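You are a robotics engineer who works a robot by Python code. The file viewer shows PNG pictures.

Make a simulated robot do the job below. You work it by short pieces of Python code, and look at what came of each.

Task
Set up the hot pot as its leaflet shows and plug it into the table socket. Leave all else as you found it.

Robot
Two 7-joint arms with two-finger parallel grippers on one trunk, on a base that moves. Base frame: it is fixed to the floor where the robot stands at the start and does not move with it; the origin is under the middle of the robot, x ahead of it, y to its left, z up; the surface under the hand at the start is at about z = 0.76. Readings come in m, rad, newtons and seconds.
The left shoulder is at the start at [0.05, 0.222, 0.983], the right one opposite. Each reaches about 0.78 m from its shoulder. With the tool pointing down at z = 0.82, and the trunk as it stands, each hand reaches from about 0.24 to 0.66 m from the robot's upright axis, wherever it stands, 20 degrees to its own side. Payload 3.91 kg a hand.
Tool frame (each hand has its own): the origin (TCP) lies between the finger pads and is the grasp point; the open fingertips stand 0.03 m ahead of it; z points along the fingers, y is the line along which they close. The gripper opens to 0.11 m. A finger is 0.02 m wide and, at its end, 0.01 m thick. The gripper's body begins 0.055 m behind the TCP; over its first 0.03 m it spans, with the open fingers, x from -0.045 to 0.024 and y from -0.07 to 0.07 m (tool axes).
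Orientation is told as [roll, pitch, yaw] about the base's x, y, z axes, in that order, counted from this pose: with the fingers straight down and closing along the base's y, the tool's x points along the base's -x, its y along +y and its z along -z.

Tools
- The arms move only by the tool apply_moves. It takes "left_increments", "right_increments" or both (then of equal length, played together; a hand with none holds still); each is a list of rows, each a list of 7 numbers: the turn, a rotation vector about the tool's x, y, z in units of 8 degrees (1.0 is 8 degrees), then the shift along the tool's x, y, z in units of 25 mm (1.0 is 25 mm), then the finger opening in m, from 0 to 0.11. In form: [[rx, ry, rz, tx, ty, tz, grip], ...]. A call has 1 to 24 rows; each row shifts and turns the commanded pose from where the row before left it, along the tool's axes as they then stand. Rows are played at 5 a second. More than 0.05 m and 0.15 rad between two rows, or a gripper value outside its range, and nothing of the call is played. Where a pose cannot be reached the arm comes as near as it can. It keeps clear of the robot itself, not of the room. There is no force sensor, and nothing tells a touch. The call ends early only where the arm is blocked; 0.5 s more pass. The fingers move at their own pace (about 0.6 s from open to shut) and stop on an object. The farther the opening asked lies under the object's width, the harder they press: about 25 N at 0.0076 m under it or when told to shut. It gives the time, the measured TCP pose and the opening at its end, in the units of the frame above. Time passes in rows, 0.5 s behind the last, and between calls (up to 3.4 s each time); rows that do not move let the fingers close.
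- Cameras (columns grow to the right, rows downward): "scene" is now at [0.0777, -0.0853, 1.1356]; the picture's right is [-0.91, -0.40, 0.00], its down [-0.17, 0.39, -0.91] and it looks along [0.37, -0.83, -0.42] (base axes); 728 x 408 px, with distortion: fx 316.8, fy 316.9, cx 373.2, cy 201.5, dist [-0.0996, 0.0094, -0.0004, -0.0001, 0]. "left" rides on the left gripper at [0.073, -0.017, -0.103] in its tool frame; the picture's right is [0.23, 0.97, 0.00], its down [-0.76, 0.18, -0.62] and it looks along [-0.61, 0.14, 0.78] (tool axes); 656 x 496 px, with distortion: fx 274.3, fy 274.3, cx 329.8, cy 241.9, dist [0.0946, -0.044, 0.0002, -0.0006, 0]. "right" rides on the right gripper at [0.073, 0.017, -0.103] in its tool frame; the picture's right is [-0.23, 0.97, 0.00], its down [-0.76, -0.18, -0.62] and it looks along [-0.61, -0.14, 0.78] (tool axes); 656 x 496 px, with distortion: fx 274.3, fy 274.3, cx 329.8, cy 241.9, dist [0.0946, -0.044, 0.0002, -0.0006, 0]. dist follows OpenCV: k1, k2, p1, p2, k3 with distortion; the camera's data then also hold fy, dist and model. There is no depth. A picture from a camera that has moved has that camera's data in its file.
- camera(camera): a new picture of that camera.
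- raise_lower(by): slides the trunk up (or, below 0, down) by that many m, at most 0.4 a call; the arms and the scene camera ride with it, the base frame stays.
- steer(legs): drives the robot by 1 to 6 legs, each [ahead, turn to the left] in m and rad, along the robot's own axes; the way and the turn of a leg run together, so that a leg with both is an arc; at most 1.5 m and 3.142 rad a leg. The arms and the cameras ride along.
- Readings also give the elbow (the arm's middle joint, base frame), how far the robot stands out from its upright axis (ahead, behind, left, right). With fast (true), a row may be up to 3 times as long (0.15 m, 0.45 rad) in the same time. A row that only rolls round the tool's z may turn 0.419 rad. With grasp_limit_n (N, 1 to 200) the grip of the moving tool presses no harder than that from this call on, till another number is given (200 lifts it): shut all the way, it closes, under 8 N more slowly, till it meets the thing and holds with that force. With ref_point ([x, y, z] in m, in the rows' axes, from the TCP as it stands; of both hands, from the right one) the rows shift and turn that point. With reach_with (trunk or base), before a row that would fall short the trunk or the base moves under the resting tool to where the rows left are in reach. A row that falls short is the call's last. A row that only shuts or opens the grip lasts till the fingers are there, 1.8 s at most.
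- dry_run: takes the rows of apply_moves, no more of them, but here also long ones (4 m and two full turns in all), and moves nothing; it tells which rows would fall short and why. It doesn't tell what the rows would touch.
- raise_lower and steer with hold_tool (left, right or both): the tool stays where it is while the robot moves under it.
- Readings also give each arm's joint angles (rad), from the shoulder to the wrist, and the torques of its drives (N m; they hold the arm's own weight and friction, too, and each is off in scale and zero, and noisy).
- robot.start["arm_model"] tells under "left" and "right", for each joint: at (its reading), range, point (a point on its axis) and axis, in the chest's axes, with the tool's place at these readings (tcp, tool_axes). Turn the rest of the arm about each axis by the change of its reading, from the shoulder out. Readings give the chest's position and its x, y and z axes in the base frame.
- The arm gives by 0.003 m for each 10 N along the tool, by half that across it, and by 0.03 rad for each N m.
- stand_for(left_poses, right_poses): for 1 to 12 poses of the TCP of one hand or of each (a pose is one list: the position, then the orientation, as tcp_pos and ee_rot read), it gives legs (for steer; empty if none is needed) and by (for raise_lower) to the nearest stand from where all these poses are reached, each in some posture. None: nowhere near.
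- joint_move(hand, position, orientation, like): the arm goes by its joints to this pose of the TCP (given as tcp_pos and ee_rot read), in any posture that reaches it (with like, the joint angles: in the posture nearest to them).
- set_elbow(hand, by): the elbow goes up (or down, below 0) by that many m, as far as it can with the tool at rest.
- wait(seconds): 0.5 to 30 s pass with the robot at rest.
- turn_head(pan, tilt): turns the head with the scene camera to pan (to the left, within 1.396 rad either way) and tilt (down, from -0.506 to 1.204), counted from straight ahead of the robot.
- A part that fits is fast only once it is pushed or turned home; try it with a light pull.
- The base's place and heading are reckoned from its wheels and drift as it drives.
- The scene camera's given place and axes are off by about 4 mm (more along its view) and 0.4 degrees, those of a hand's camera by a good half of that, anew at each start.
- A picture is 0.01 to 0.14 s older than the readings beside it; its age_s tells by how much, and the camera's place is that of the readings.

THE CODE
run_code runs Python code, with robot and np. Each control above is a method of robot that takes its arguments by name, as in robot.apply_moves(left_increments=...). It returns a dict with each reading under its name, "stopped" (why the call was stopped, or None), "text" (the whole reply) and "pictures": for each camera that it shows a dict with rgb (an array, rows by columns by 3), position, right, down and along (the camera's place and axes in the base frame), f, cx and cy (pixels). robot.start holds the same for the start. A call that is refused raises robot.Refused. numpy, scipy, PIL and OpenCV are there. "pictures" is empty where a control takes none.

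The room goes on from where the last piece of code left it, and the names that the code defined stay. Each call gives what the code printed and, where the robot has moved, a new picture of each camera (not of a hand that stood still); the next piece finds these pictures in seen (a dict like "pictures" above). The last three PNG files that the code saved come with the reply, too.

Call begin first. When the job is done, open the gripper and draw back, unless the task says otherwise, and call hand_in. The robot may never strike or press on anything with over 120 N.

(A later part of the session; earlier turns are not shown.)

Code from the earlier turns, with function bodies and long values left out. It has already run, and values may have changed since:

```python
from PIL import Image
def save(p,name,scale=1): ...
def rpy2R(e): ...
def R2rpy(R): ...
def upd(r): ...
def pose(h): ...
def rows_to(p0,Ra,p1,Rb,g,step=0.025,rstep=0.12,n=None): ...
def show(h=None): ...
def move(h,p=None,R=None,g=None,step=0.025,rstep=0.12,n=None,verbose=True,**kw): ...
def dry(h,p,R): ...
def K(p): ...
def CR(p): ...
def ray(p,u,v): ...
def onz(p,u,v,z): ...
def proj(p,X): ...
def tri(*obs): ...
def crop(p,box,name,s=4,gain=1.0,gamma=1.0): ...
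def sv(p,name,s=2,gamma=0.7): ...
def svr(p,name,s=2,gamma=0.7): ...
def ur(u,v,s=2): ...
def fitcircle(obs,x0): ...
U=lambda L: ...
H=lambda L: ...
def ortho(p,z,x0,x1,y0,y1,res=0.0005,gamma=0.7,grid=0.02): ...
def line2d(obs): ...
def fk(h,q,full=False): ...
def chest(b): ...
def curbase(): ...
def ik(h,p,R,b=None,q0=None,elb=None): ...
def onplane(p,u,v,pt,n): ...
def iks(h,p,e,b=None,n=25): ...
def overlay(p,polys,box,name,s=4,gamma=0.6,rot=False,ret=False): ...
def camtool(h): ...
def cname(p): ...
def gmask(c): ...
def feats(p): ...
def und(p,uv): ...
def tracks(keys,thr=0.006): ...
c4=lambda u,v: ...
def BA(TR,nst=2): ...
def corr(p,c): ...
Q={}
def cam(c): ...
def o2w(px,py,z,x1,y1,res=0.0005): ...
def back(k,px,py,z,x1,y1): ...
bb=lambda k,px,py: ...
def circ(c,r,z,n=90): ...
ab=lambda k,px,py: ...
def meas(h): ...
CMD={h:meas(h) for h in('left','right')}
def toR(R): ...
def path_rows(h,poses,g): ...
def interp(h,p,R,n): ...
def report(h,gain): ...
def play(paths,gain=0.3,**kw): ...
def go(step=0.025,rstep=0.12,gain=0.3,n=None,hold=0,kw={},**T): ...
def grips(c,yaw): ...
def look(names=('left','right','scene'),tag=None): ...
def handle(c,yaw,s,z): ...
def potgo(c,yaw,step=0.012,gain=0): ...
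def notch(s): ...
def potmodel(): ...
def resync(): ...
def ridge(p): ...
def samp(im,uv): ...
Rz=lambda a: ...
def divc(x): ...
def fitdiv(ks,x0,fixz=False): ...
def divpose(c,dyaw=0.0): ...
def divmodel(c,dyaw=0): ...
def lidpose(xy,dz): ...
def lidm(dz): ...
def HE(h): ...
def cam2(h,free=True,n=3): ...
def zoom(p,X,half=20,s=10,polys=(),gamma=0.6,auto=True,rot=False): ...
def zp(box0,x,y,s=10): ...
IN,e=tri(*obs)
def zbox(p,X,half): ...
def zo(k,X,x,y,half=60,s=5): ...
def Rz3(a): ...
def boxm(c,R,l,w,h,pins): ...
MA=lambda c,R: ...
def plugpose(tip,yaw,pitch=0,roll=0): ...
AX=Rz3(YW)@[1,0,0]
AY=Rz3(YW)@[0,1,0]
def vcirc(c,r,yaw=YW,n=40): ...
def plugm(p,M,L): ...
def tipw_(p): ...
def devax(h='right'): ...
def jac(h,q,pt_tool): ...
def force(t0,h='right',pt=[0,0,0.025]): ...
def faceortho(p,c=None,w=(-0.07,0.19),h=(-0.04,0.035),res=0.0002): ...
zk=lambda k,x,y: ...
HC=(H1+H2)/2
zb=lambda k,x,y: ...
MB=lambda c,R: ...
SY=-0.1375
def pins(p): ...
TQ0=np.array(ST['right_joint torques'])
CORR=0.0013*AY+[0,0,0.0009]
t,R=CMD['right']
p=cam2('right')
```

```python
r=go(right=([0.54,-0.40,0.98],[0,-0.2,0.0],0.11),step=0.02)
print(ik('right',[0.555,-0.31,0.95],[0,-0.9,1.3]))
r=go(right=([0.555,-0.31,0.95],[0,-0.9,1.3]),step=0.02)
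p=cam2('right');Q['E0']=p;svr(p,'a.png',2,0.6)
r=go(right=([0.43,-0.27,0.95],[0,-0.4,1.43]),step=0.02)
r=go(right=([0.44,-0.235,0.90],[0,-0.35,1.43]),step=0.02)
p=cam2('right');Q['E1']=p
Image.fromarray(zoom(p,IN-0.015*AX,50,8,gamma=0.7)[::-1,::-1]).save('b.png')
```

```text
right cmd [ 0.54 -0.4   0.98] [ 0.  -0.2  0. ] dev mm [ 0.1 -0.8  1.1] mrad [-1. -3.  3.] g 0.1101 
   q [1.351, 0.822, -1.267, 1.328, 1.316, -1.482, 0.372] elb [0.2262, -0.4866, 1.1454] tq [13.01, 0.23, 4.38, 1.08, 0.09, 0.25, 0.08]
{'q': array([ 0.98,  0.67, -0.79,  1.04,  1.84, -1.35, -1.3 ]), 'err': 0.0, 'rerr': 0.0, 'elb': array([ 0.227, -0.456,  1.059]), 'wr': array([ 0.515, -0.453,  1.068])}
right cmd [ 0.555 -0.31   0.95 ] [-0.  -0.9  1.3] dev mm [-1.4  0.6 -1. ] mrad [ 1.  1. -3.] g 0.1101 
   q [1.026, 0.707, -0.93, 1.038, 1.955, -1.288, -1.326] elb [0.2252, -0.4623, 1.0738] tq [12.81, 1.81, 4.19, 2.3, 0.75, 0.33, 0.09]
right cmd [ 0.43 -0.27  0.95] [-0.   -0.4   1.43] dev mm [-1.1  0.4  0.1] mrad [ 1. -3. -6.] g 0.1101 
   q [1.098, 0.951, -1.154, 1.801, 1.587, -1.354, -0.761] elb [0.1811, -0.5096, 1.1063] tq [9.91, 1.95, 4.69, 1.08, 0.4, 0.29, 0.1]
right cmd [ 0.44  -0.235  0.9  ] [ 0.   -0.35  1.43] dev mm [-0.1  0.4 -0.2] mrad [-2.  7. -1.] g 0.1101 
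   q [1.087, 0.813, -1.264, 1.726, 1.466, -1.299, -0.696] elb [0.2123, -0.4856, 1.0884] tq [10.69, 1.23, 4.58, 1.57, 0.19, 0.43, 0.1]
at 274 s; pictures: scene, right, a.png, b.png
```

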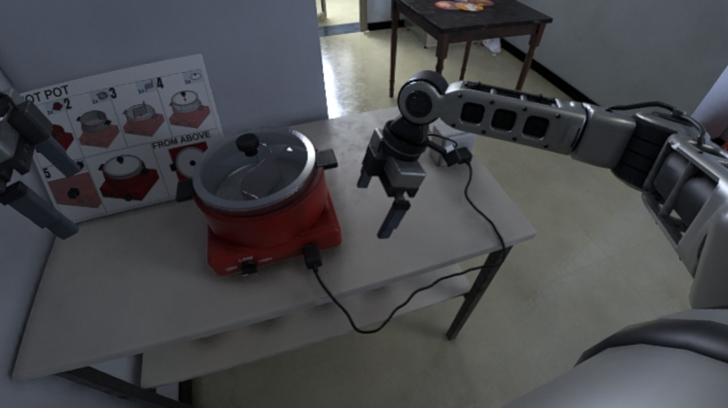

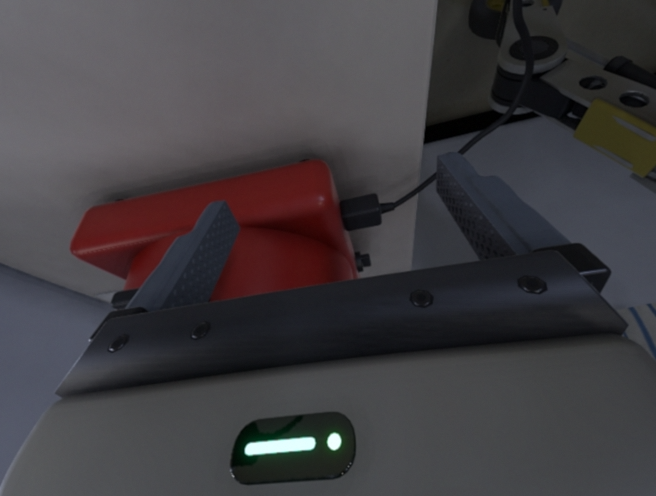

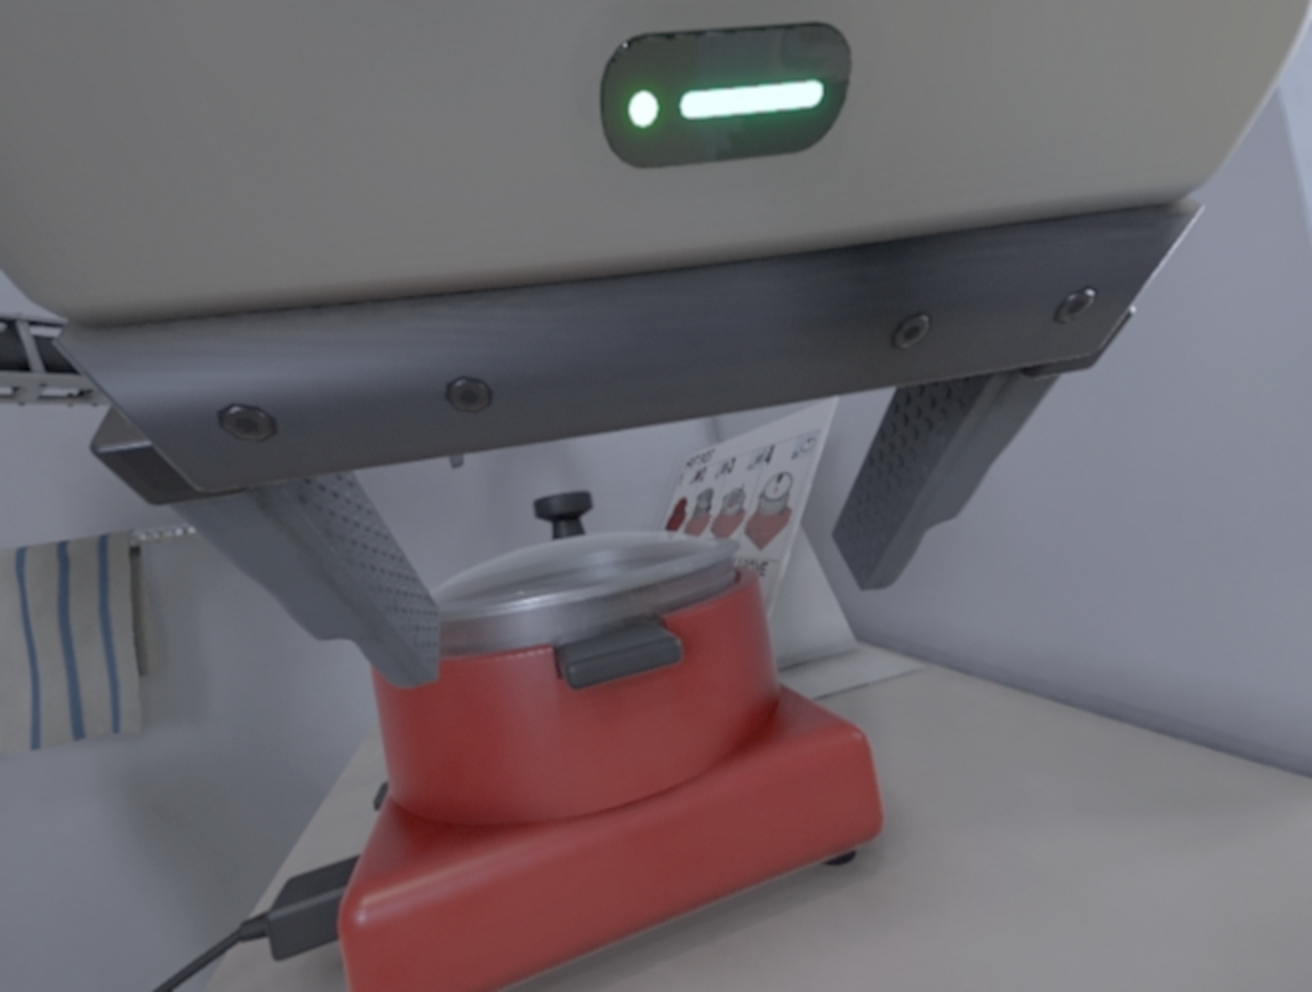

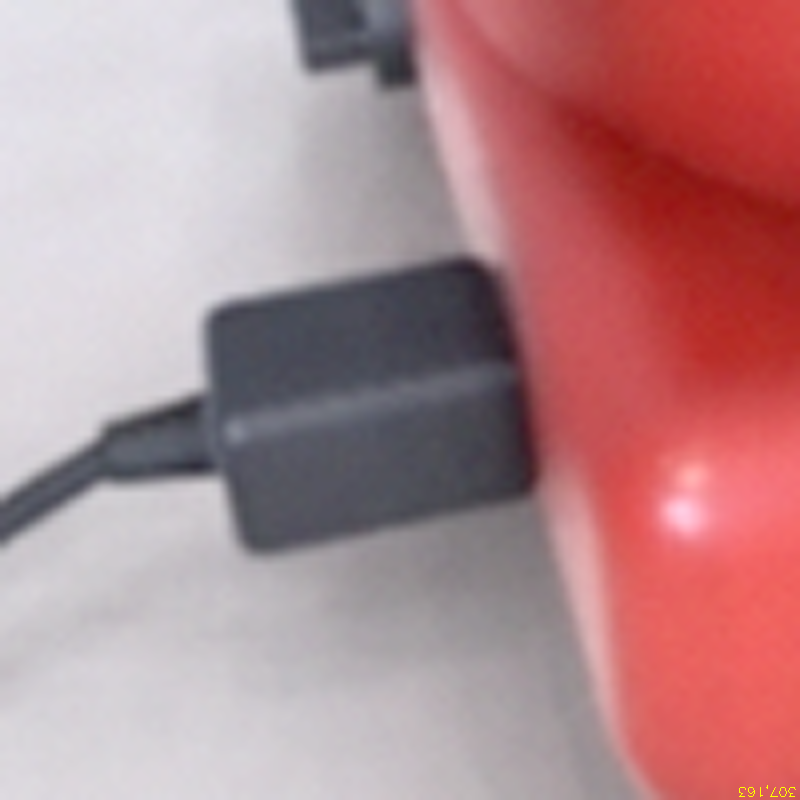

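```python
r=go(right=([0.40,-0.33,1.05],[0,-0.2,0.6],0.11),step=0.02)
r=go(right=([0.36,-0.45,1.08],[0,0,0.0],0.11),left=([0.49,0.17,1.12],[0,-0.1,-1.45],0.11),step=0.02)
upd(robot.wait(seconds=2))
s=cam('scene');crop(s,(0,40,560,360),'a.png',3,1.15,0.7)
crop(Q['E0'],(260,120,480,270),'b.png',5,1.3,0.7);Image.open('b.png').rotate(180).save('b.png')
```

```text
right cmd [ 0.4  -0.33  1.05] [ 0.  -0.2  0.6] dev mm [-0.3 -0.   0.2] mrad [-3. -1. -2.] g 0.1101 
   q [1.326, 1.093, -1.087, 2.007, 1.539, -1.663, 0.182] elb [0.16, -0.531, 1.1543] tq [8.9, 0.37, 4.05, 0.14, -0.06, 0.3, 0.04]
right cmd [ 0.36 -0.45  1.08] [-0.  0.  0.] dev mm [-0.5 -0.6 -0.7] mrad [ 4.  5. -3.] g 0.1101 
   q [1.382, 1.29, -1.065, 1.845, 1.616, -1.901, 0.454] elb [0.1064, -0.5511, 1.1793] tq [8.38, 0.65, 4.04, 0.37, -0.02, -0.02, 0.13]
left cmd [0.49 0.17 1.12] [ 0.   -0.1  -1.45] dev mm [0.  0.5 0.9] mrad [-0. -2. -2.] g 0.1098 
   q [1.759, 0.922, -1.421, 1.655, 1.768, -1.773, -0.578] elb [0.2925, 0.3838, 1.2227] tq [12.11, -1.14, 4.49, -0.14, 0.14, 0.05, 0.04]
at 280 s; pictures: scene, right, left, a.png, b.png
```

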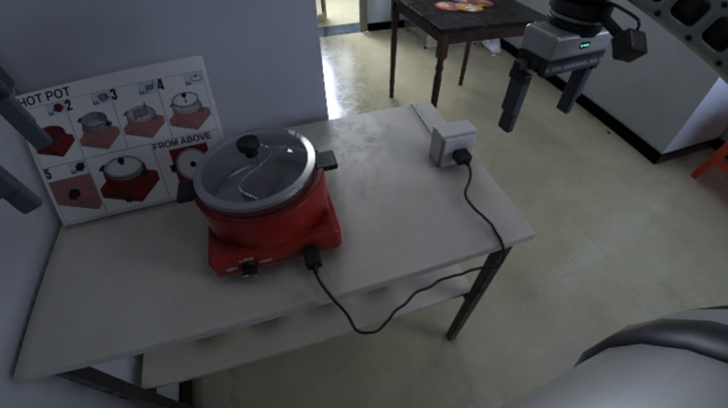

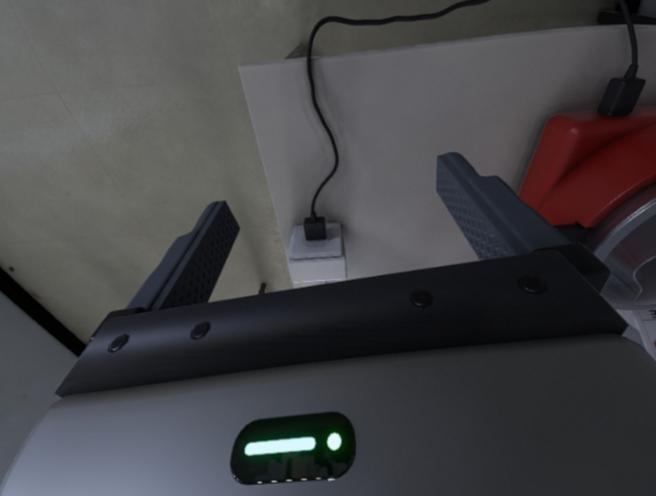

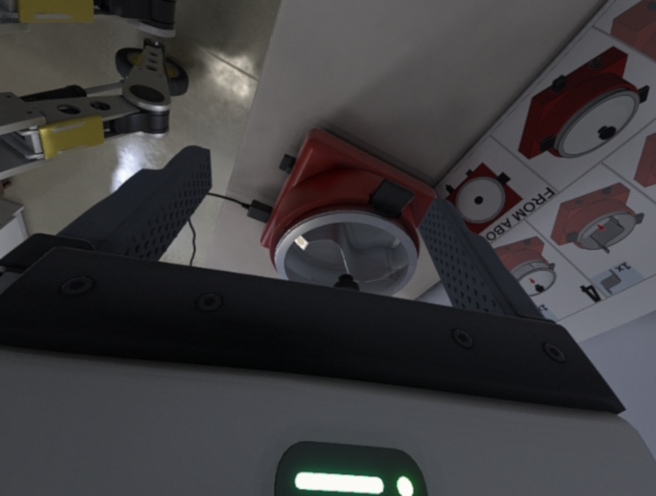

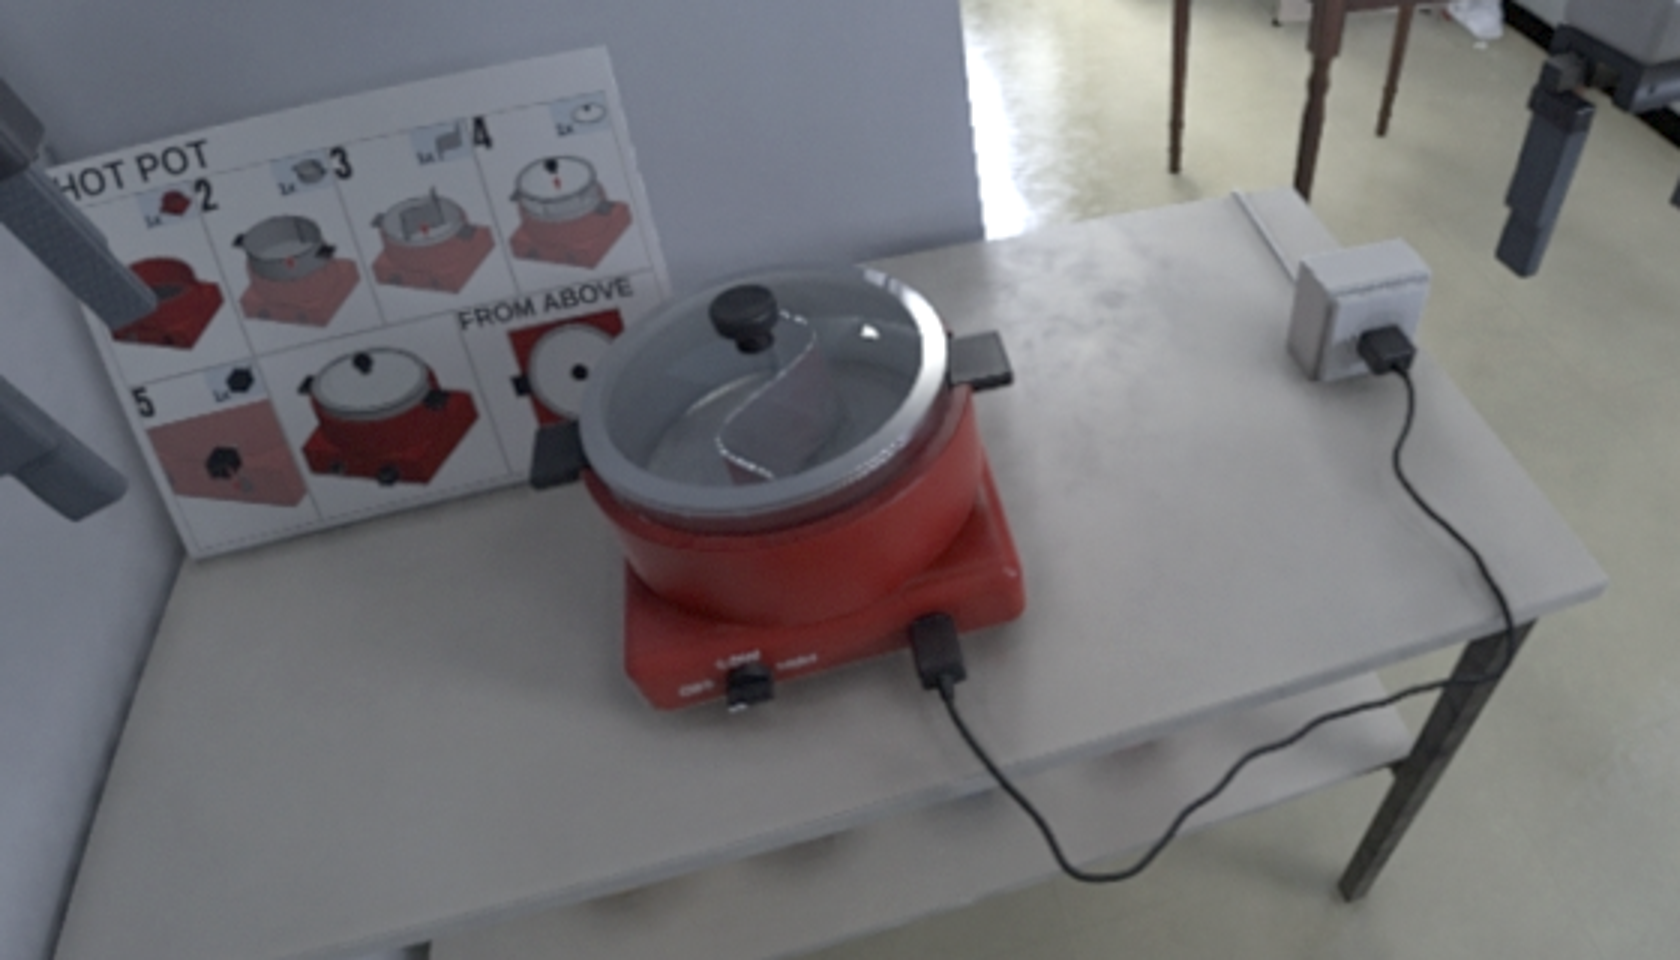

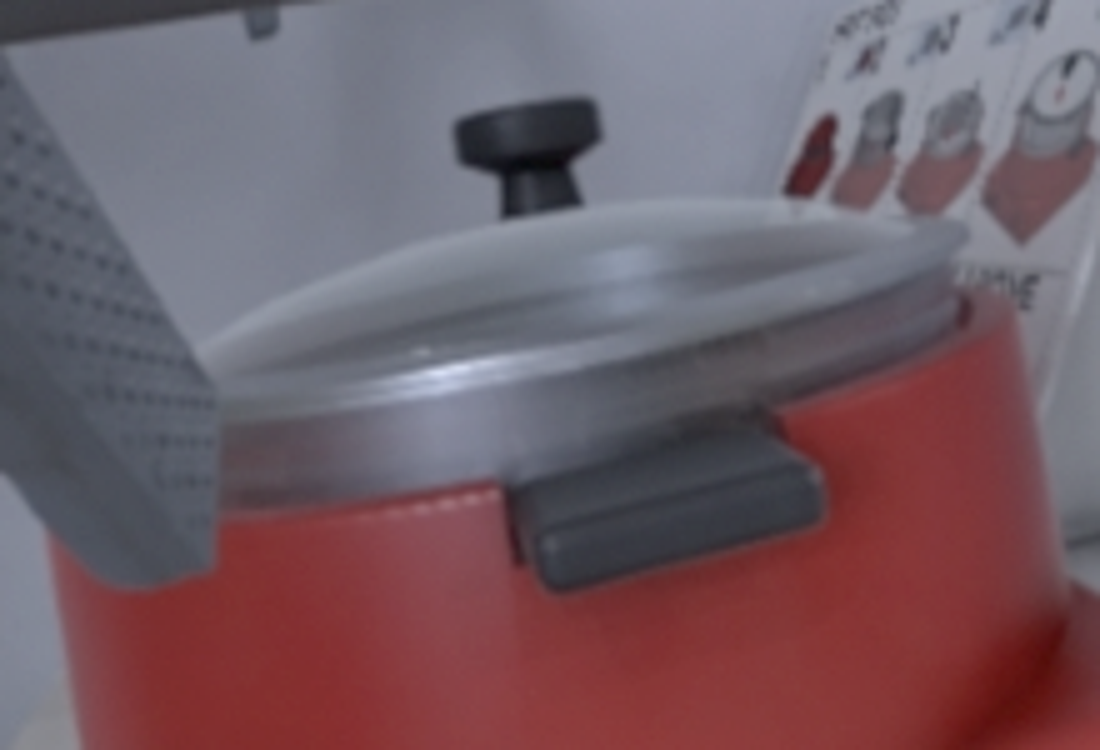

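Request:
hand_in()

```text
Handed in.
```

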